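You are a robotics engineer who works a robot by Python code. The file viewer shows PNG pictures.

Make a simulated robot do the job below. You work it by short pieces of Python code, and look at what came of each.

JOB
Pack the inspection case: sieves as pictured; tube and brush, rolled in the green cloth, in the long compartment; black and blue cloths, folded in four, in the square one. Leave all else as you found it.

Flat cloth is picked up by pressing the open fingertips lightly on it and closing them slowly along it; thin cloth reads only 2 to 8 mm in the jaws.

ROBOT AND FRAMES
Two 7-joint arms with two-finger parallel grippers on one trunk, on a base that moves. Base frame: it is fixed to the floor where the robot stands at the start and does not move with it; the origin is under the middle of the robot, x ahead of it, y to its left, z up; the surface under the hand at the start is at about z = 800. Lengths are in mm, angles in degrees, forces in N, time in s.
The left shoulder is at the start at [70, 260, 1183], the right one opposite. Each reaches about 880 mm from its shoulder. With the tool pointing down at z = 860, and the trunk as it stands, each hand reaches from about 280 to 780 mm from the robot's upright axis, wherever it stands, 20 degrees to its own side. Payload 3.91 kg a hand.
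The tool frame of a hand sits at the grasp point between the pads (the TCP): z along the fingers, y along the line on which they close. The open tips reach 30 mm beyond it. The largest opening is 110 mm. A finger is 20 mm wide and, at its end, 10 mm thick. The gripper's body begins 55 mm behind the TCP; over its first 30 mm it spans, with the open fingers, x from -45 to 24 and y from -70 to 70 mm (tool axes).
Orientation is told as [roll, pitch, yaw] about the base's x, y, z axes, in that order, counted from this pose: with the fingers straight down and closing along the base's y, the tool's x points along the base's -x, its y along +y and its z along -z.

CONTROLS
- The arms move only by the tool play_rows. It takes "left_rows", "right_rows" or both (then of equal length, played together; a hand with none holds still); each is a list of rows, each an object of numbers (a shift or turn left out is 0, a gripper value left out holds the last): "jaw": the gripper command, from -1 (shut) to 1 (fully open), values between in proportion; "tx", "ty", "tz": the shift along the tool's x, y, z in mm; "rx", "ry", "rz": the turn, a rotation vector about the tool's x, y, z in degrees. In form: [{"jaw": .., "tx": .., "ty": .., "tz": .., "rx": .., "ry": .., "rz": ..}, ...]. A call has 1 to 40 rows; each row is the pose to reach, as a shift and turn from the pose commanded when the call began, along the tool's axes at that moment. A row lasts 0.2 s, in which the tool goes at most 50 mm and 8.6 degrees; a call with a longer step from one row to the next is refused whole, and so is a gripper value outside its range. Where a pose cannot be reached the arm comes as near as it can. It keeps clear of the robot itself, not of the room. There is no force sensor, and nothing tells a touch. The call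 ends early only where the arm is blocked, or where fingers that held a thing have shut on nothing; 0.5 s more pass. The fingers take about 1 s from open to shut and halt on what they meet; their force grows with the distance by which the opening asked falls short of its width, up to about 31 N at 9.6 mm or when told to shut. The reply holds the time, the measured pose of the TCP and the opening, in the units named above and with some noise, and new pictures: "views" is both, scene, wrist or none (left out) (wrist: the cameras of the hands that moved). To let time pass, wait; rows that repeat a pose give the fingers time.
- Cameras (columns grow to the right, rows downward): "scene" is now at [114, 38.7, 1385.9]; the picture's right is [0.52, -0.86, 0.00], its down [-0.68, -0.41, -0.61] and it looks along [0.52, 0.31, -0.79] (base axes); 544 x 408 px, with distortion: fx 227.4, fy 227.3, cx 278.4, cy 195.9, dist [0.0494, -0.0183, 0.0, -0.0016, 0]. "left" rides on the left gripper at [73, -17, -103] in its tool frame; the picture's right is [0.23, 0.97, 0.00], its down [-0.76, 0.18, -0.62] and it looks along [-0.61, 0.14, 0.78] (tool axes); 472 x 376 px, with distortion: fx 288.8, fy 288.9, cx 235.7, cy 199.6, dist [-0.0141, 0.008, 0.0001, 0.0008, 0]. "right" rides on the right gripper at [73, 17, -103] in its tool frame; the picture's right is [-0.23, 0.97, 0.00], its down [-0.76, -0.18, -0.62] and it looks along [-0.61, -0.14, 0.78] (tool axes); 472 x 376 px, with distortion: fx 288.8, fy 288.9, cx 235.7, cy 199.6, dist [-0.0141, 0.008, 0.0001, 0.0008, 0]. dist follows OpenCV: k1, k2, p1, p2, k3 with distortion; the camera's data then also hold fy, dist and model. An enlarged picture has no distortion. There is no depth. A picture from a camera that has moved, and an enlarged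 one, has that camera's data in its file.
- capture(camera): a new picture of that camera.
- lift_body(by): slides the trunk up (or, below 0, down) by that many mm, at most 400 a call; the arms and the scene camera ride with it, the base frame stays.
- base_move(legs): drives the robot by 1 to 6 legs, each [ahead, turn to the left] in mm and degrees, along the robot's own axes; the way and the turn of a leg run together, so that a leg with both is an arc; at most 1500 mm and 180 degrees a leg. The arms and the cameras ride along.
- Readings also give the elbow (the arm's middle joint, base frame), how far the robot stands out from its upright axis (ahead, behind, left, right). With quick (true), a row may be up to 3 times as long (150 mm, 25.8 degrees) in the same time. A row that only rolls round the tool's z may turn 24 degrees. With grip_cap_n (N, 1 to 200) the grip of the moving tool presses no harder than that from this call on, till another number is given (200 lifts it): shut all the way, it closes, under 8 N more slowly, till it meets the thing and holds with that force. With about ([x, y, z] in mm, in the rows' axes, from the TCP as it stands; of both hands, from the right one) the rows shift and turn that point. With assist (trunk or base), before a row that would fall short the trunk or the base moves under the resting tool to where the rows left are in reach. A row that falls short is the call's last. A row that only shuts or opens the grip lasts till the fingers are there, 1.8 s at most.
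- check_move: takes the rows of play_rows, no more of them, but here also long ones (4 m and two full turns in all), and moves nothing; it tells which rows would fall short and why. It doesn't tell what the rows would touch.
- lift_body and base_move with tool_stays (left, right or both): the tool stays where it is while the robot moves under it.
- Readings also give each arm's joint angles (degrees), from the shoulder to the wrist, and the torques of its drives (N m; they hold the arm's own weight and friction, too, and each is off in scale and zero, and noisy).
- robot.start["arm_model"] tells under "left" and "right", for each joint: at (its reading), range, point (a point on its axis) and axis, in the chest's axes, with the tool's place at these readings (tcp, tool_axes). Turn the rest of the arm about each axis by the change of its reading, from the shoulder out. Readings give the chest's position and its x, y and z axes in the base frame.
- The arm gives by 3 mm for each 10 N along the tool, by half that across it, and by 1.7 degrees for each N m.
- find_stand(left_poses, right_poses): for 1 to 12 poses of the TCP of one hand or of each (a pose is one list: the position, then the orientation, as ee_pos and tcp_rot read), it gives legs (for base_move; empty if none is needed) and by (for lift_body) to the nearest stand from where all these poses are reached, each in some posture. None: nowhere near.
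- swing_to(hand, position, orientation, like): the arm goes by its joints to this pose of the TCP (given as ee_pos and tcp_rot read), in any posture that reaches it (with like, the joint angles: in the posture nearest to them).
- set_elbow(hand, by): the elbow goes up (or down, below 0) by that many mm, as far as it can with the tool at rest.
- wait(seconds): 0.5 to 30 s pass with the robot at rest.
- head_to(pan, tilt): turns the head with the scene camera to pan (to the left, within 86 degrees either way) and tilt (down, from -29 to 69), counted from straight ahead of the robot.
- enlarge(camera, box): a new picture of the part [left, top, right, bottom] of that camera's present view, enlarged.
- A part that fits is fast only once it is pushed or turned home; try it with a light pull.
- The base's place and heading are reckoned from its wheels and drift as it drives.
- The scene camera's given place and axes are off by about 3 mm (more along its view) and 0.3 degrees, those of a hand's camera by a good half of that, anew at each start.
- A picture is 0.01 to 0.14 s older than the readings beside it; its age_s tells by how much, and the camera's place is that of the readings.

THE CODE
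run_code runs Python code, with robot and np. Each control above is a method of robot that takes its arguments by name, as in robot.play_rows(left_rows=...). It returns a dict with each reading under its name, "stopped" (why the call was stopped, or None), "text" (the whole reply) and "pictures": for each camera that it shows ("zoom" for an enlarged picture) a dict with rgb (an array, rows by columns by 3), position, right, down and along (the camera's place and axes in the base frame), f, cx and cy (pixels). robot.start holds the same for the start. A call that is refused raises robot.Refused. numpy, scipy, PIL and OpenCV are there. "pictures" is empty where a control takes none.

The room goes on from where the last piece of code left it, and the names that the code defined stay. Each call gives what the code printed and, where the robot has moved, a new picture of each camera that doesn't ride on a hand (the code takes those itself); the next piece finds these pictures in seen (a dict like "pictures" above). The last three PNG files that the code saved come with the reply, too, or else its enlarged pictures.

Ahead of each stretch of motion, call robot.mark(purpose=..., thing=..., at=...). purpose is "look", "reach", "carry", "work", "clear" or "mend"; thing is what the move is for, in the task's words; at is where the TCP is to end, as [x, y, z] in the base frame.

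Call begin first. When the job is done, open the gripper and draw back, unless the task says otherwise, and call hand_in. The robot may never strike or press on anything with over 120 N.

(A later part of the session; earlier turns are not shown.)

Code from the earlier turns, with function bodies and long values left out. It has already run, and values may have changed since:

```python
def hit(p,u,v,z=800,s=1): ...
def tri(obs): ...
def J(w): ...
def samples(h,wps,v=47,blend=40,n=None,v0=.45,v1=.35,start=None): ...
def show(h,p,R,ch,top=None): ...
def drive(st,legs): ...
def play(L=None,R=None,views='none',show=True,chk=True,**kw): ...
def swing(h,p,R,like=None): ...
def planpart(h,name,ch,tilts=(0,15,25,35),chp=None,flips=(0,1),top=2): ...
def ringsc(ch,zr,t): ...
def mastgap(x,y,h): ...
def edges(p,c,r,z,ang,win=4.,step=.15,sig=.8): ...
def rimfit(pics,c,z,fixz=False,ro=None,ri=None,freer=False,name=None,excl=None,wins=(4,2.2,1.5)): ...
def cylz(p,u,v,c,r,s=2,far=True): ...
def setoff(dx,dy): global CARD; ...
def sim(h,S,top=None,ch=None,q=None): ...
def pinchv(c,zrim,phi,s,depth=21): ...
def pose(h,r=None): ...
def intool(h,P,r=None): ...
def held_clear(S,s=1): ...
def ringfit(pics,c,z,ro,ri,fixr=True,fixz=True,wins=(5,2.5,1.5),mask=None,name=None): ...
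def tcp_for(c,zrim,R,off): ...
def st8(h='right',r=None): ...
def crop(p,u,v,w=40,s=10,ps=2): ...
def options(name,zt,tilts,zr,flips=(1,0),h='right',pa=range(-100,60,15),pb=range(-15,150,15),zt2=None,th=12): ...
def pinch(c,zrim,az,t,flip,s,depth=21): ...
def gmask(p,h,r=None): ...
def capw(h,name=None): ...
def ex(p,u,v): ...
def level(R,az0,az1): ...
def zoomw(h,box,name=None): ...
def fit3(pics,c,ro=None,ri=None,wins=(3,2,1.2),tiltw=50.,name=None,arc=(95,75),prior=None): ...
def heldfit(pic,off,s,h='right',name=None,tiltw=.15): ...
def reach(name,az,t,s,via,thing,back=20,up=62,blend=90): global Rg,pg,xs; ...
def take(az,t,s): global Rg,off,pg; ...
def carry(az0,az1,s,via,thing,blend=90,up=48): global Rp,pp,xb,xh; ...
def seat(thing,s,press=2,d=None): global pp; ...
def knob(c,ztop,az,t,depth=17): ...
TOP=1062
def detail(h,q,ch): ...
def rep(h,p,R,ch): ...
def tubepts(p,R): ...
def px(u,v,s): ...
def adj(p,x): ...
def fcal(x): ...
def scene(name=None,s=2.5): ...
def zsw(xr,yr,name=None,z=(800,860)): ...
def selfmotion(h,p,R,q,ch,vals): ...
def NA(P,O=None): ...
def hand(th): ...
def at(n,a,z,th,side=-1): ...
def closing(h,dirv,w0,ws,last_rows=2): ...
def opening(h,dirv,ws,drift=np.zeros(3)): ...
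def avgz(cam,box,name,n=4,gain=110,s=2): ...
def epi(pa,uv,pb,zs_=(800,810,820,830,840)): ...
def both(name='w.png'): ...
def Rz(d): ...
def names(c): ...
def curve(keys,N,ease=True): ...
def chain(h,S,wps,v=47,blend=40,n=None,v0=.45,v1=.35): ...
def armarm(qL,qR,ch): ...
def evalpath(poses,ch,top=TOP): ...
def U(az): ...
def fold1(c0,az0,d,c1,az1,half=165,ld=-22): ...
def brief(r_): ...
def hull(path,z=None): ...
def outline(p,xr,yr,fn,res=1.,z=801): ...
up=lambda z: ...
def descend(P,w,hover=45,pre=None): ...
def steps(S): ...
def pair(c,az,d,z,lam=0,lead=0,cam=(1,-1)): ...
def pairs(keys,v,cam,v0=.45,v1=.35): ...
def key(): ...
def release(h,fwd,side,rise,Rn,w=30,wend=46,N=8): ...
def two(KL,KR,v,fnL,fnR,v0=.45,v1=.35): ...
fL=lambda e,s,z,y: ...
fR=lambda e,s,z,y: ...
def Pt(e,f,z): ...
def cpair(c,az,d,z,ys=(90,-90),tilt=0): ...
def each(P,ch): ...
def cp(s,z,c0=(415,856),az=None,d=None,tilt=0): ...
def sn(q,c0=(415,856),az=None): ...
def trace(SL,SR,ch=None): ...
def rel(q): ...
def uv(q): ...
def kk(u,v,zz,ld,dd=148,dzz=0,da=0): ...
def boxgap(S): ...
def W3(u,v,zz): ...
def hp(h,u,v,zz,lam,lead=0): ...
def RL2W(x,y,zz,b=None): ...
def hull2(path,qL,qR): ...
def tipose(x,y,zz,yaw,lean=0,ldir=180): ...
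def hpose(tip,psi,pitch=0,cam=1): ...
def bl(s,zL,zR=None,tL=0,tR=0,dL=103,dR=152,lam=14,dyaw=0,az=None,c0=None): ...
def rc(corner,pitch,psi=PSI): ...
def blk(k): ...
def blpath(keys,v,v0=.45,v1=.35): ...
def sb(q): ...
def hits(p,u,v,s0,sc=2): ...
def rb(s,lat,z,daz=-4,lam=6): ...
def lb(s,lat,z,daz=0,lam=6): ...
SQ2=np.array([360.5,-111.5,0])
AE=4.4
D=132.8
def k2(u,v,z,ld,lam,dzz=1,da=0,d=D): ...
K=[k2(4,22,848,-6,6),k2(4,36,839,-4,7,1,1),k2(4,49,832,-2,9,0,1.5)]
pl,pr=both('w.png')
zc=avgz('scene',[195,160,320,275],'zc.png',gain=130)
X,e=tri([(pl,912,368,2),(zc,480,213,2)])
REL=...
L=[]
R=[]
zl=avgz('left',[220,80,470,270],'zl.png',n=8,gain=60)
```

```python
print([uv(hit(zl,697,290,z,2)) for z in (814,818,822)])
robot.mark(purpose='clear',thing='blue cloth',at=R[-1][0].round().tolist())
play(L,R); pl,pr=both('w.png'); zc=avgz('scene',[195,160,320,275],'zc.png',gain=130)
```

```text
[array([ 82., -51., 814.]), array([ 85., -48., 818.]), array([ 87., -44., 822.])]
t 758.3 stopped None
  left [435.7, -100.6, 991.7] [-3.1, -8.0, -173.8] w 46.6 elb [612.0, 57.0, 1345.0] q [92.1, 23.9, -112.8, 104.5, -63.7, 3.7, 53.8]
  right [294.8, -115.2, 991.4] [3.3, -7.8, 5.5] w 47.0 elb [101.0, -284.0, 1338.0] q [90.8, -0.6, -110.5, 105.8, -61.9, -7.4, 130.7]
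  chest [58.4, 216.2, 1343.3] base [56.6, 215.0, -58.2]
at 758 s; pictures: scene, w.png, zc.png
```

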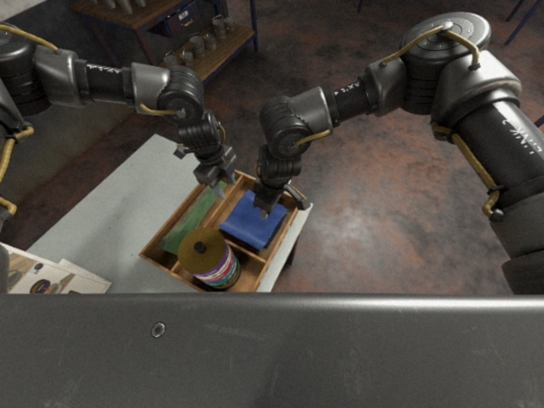

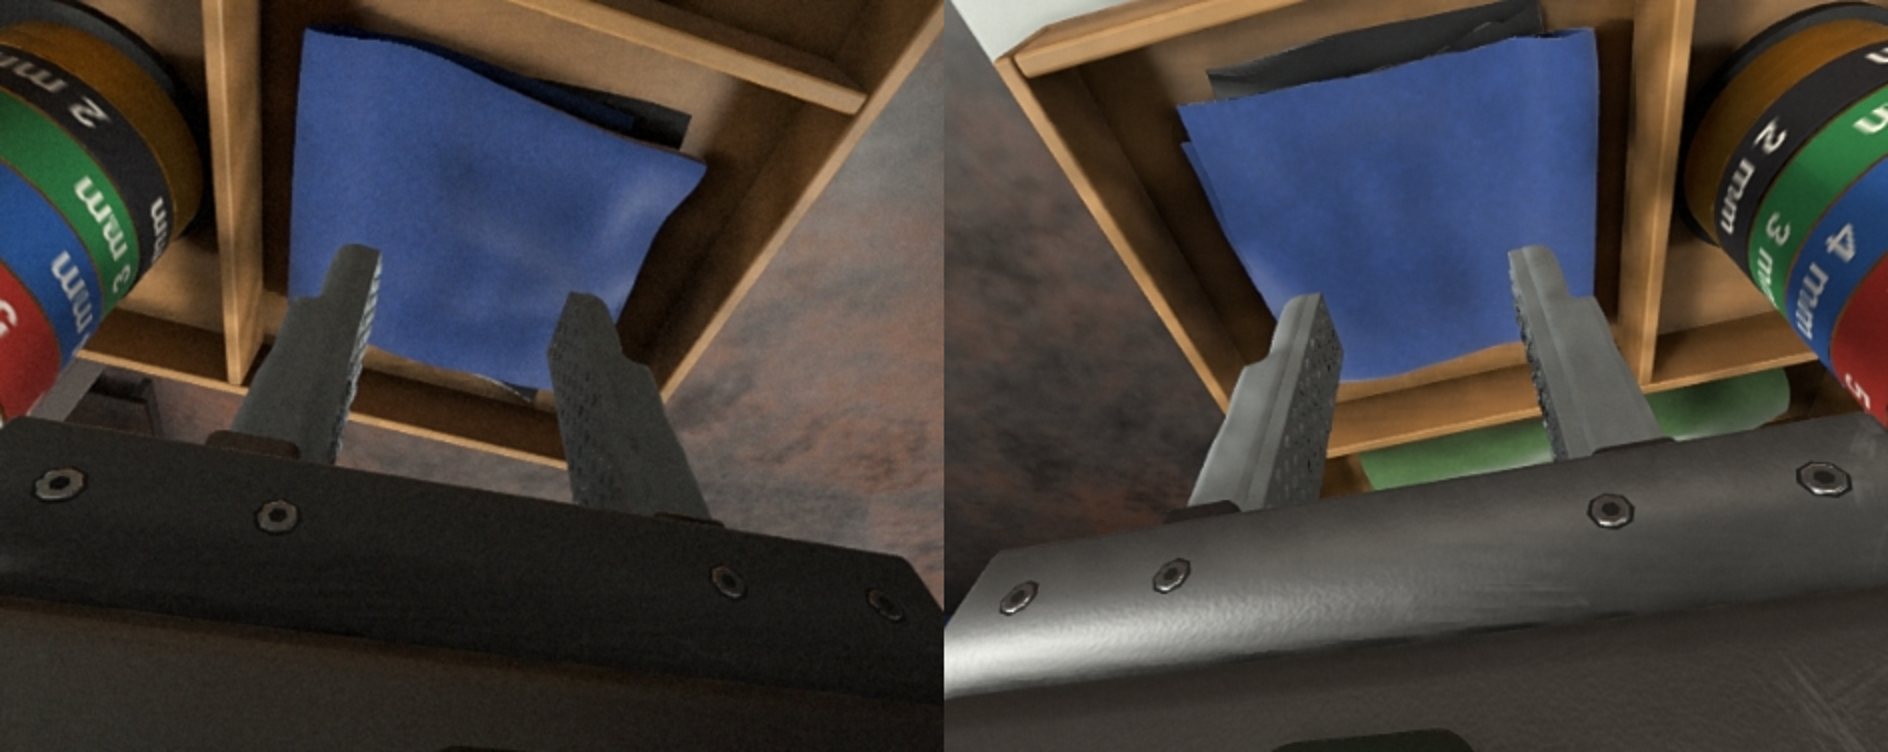

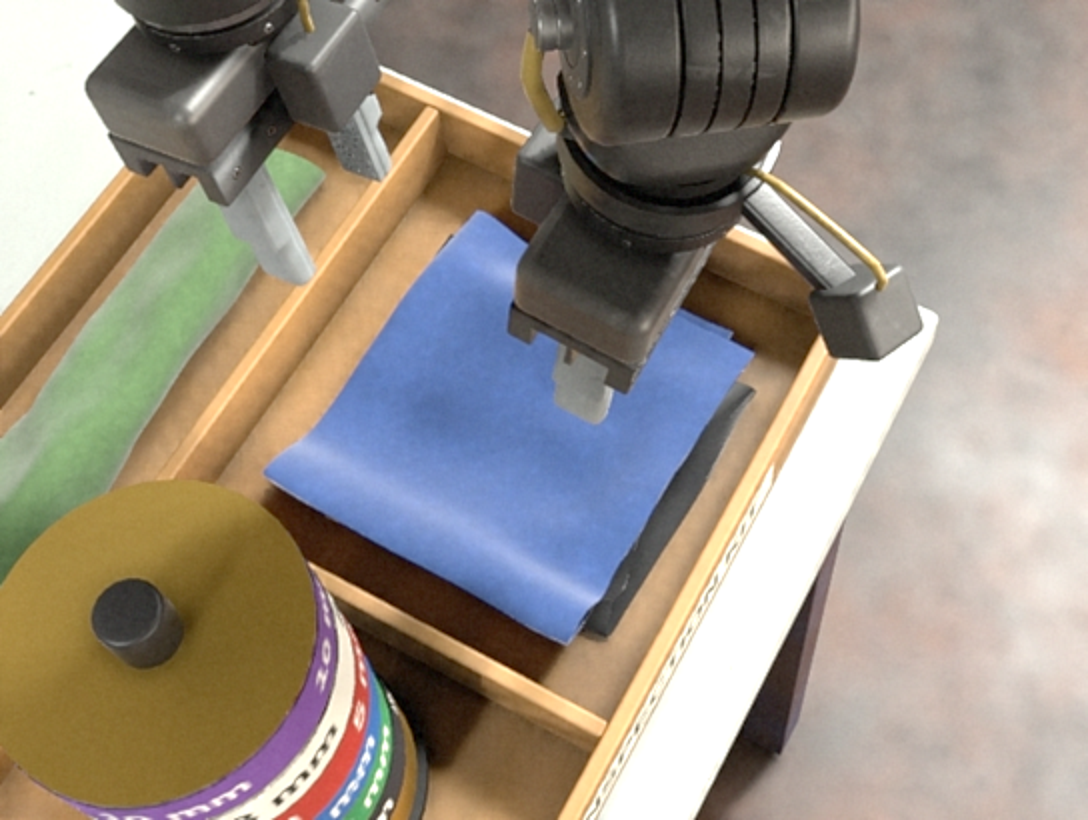

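```python
for nm,o in [('centre corner',[(pl,305,29,2),(zc,264,472,2)]),('fold/open',[(pr,1595-944,30,2),(zc,567,644,2)]),('free corner',[(pr,1177-944,105,2),(zc,753,353,2)]),('free inner',[(pr,1181-944,145,2),(zc,732,331,2)]),('first fold end',[(pl,705,165,2),(zc,479,212,2)])]:
    X,e=tri(o); print(nm,uv(X),e)
zl=avgz('left',[130,0,370,190],'zl.png',n=6,gain=80); zr=avgz('right',[100,0,340,190],'zr.png',n=6,gain=90)
```

```text
centre corner [ 84.  86. 837.] [0.3, 0.3]
fold/open [-77.  90. 832.] [0.4, 0.4]
free corner [-83. -84. 813.] [0.2, 0.2]
free inner [-69. -89. 817.] [0.2, 0.2]
first fold end [ 76. -87. 824.] [1.1, 1.1]
at 758 s; pictures: zl.png, zr.png
```

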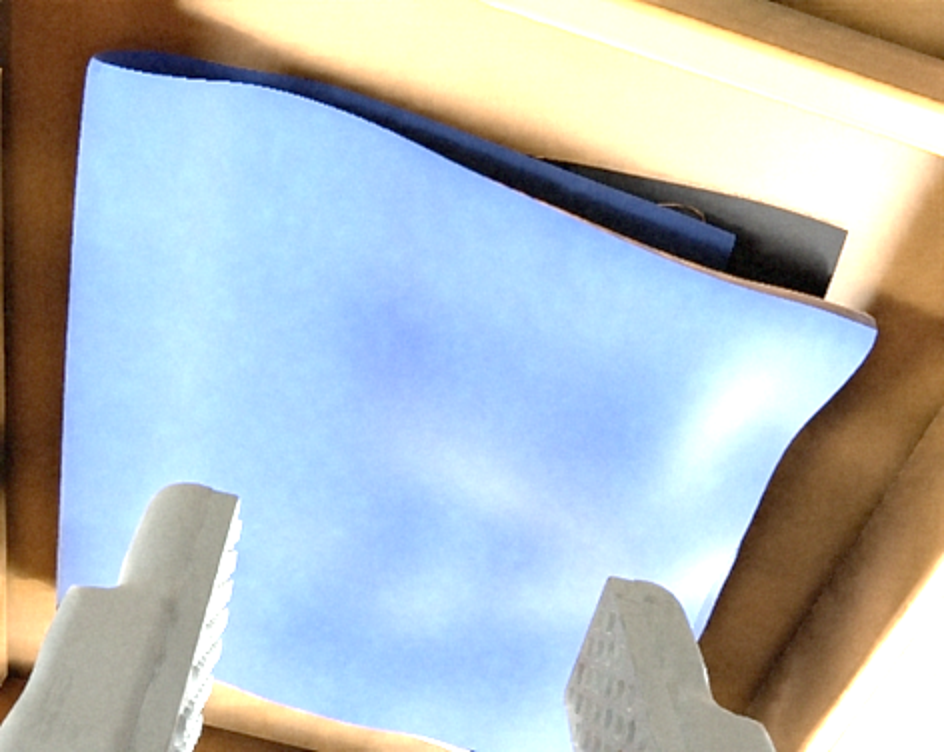

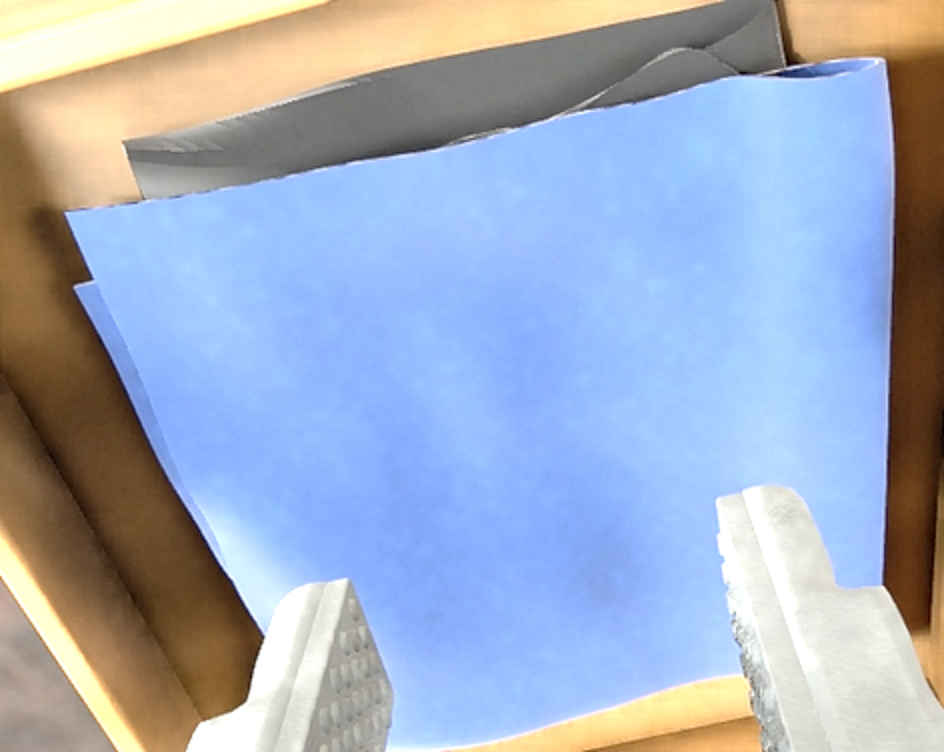

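```python
WL=[hp('left',62,-15,1005,7)+(80,),hp('left',20,-70,1090,6)+(110,)]
WR=[hp('right',-76,-15,1005,7)+(80,),hp('right',-175,-60,1090,6)+(110,)]
L=samples('left',WL,v=36,blend=20,v0=.4,v1=.25); R=samples('right',WR,n=len(L),blend=20,v0=.4,v1=.25)
print(len(L),min(t[0] for t in trace(L,R)),sim('left',L,TOP),sim('right',R,TOP),boxgap(L),boxgap(R))
robot.mark(purpose='clear',thing='inspection case',at=R[-1][0].round().tolist())
play(L,R); ps=scene('s.png',2.5); zc=avgz('scene',[130,150,325,296],'zc.png',gain=130); pl,pr=both('w.png')
```

```text
7 69 {'card': 342, 'stack': 130, 'stackH': 81, 'low': 202, 'chest': 264, 'margin': 13, 'err': np.float64(0.2), 'q': [105, 13, -106, 97, -71, 16, 58]} {'card': 515, 'stack': 132, 'stackH': 83, 'low': 205, 'chest': 191, 'margin': 15, 'err': np.float64(0.1), 'q': [108, 18, -104, 128, -69, 4, 136]} 88 90
t 760.2 stopped None
  left [389.5, -179.6, 1120.4] [0.1, -5.9, -175.4] w 108.0 elb [555.0, 13.0, 1433.0] q [105.1, 12.9, -105.9, 97.1, -70.6, 16.2, 57.9]
  right [187.7, -184.7, 1120.2] [0.2, -6.2, 4.3] w 108.0 elb [-18.0, -328.0, 1451.0] q [108.3, 18.4, -105.1, 127.7, -67.8, 3.9, 136.3]
  chest [57.7, 216.4, 1343.1] base [56.6, 215.0, -58.2]
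at 760 s; pictures: scene, s.png, zc.png, w.png
```

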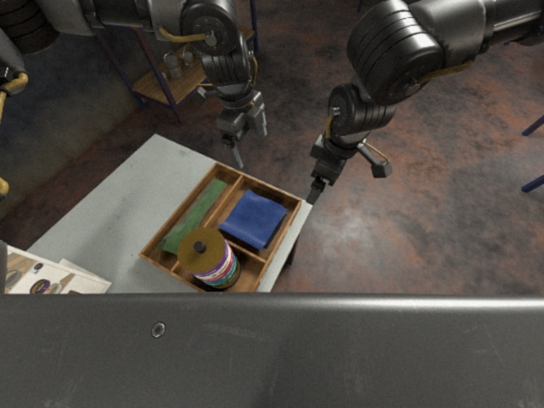

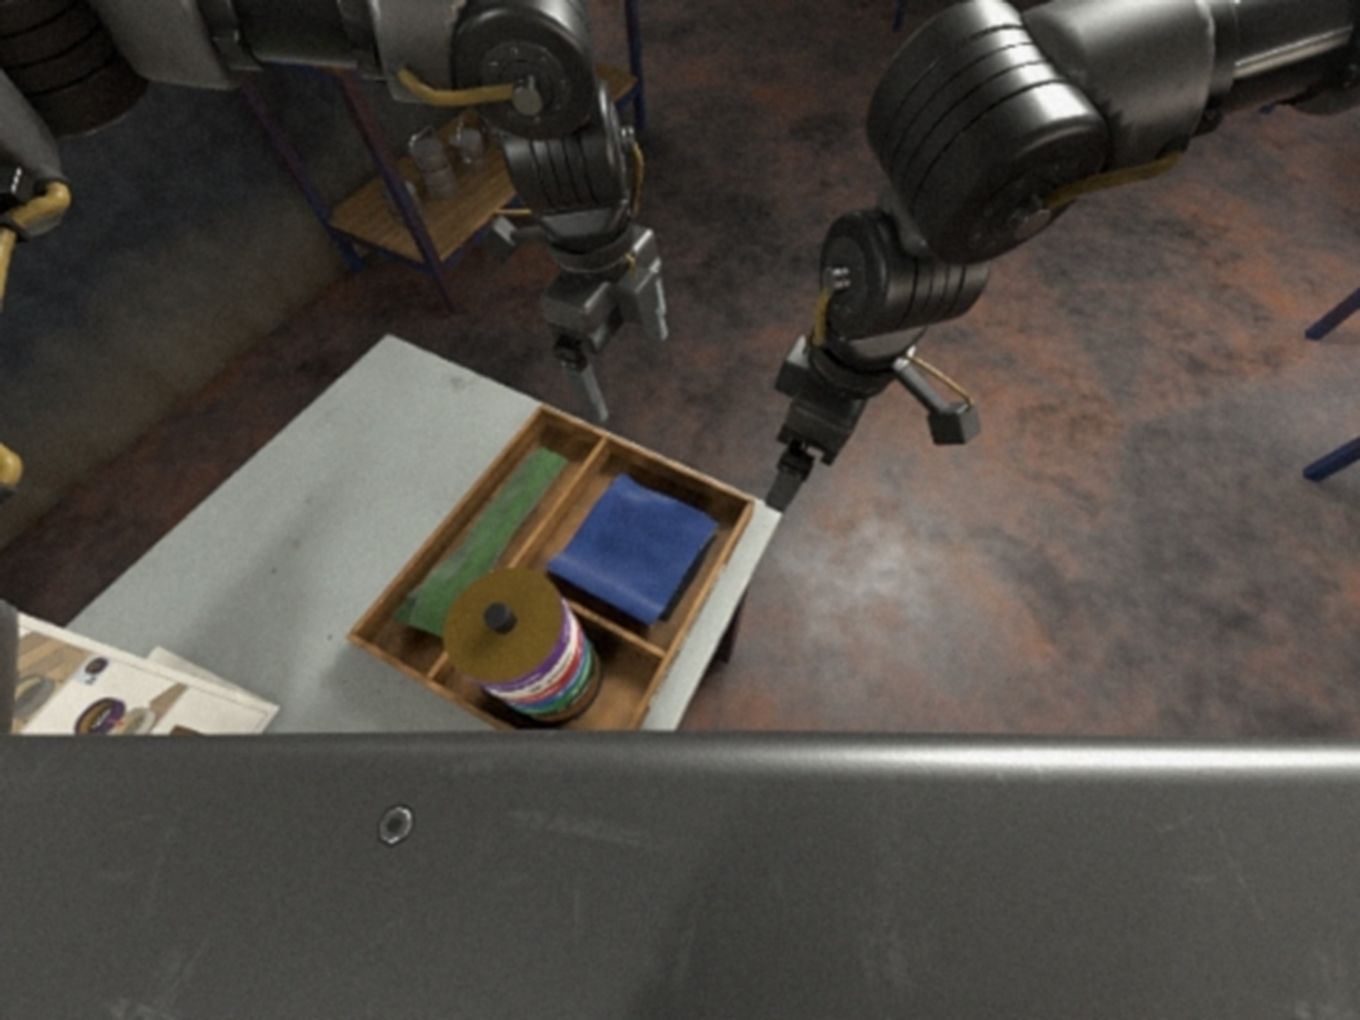

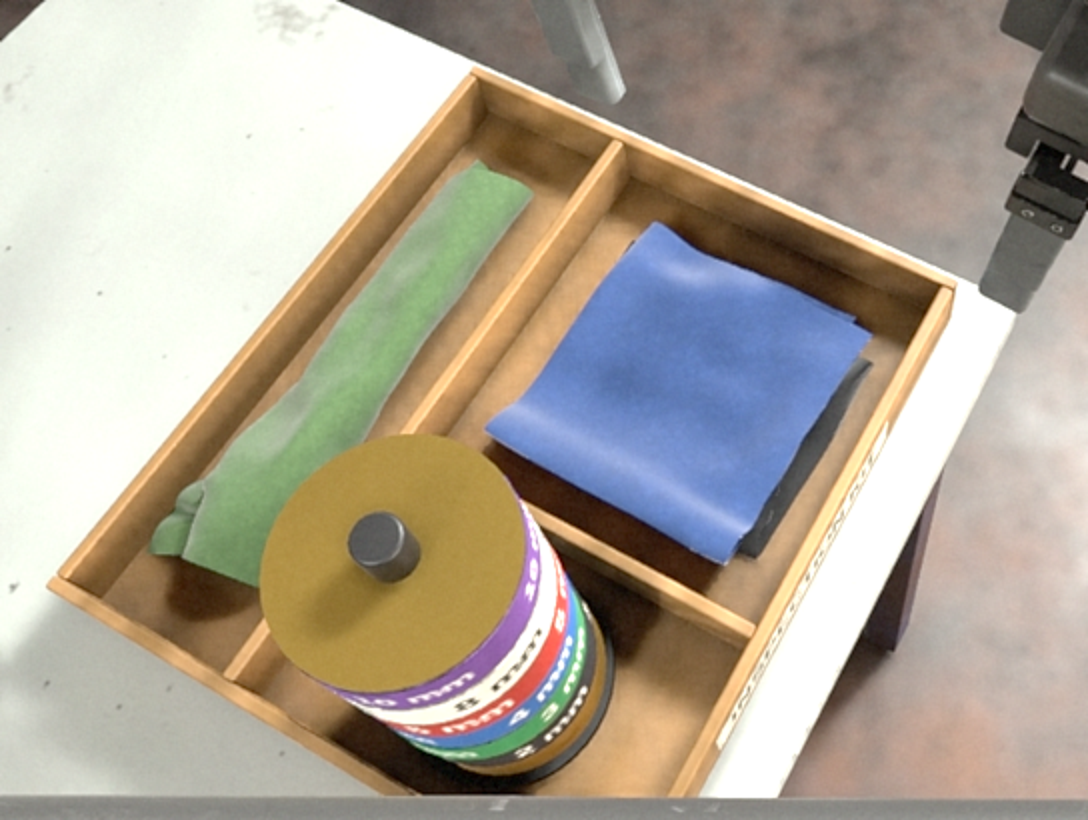

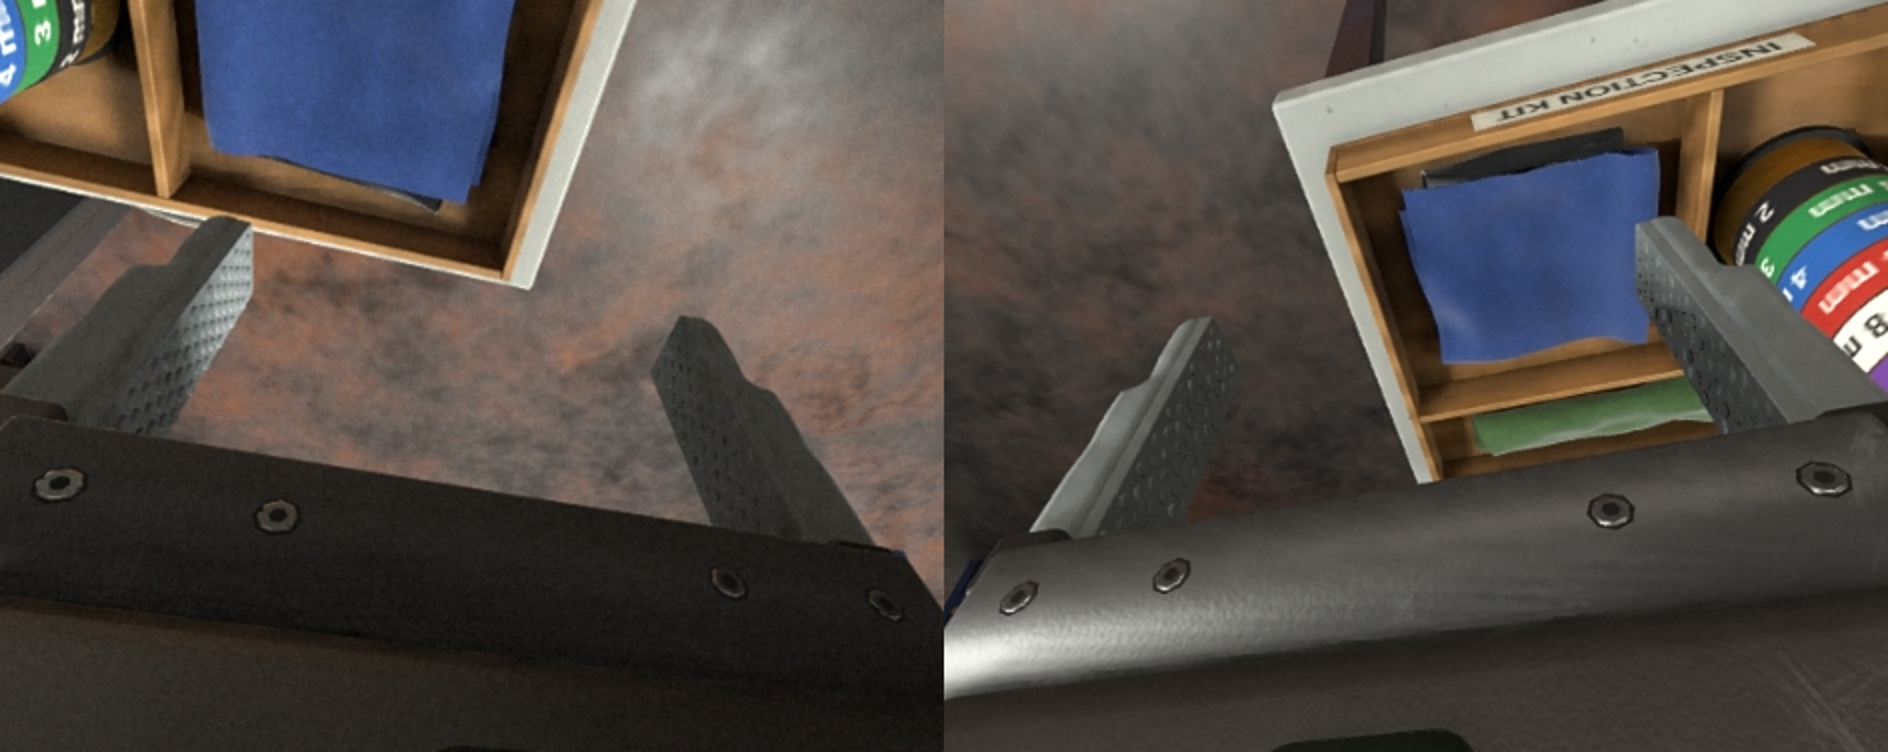

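Request:
hand_in()

```text
Handed in.
```

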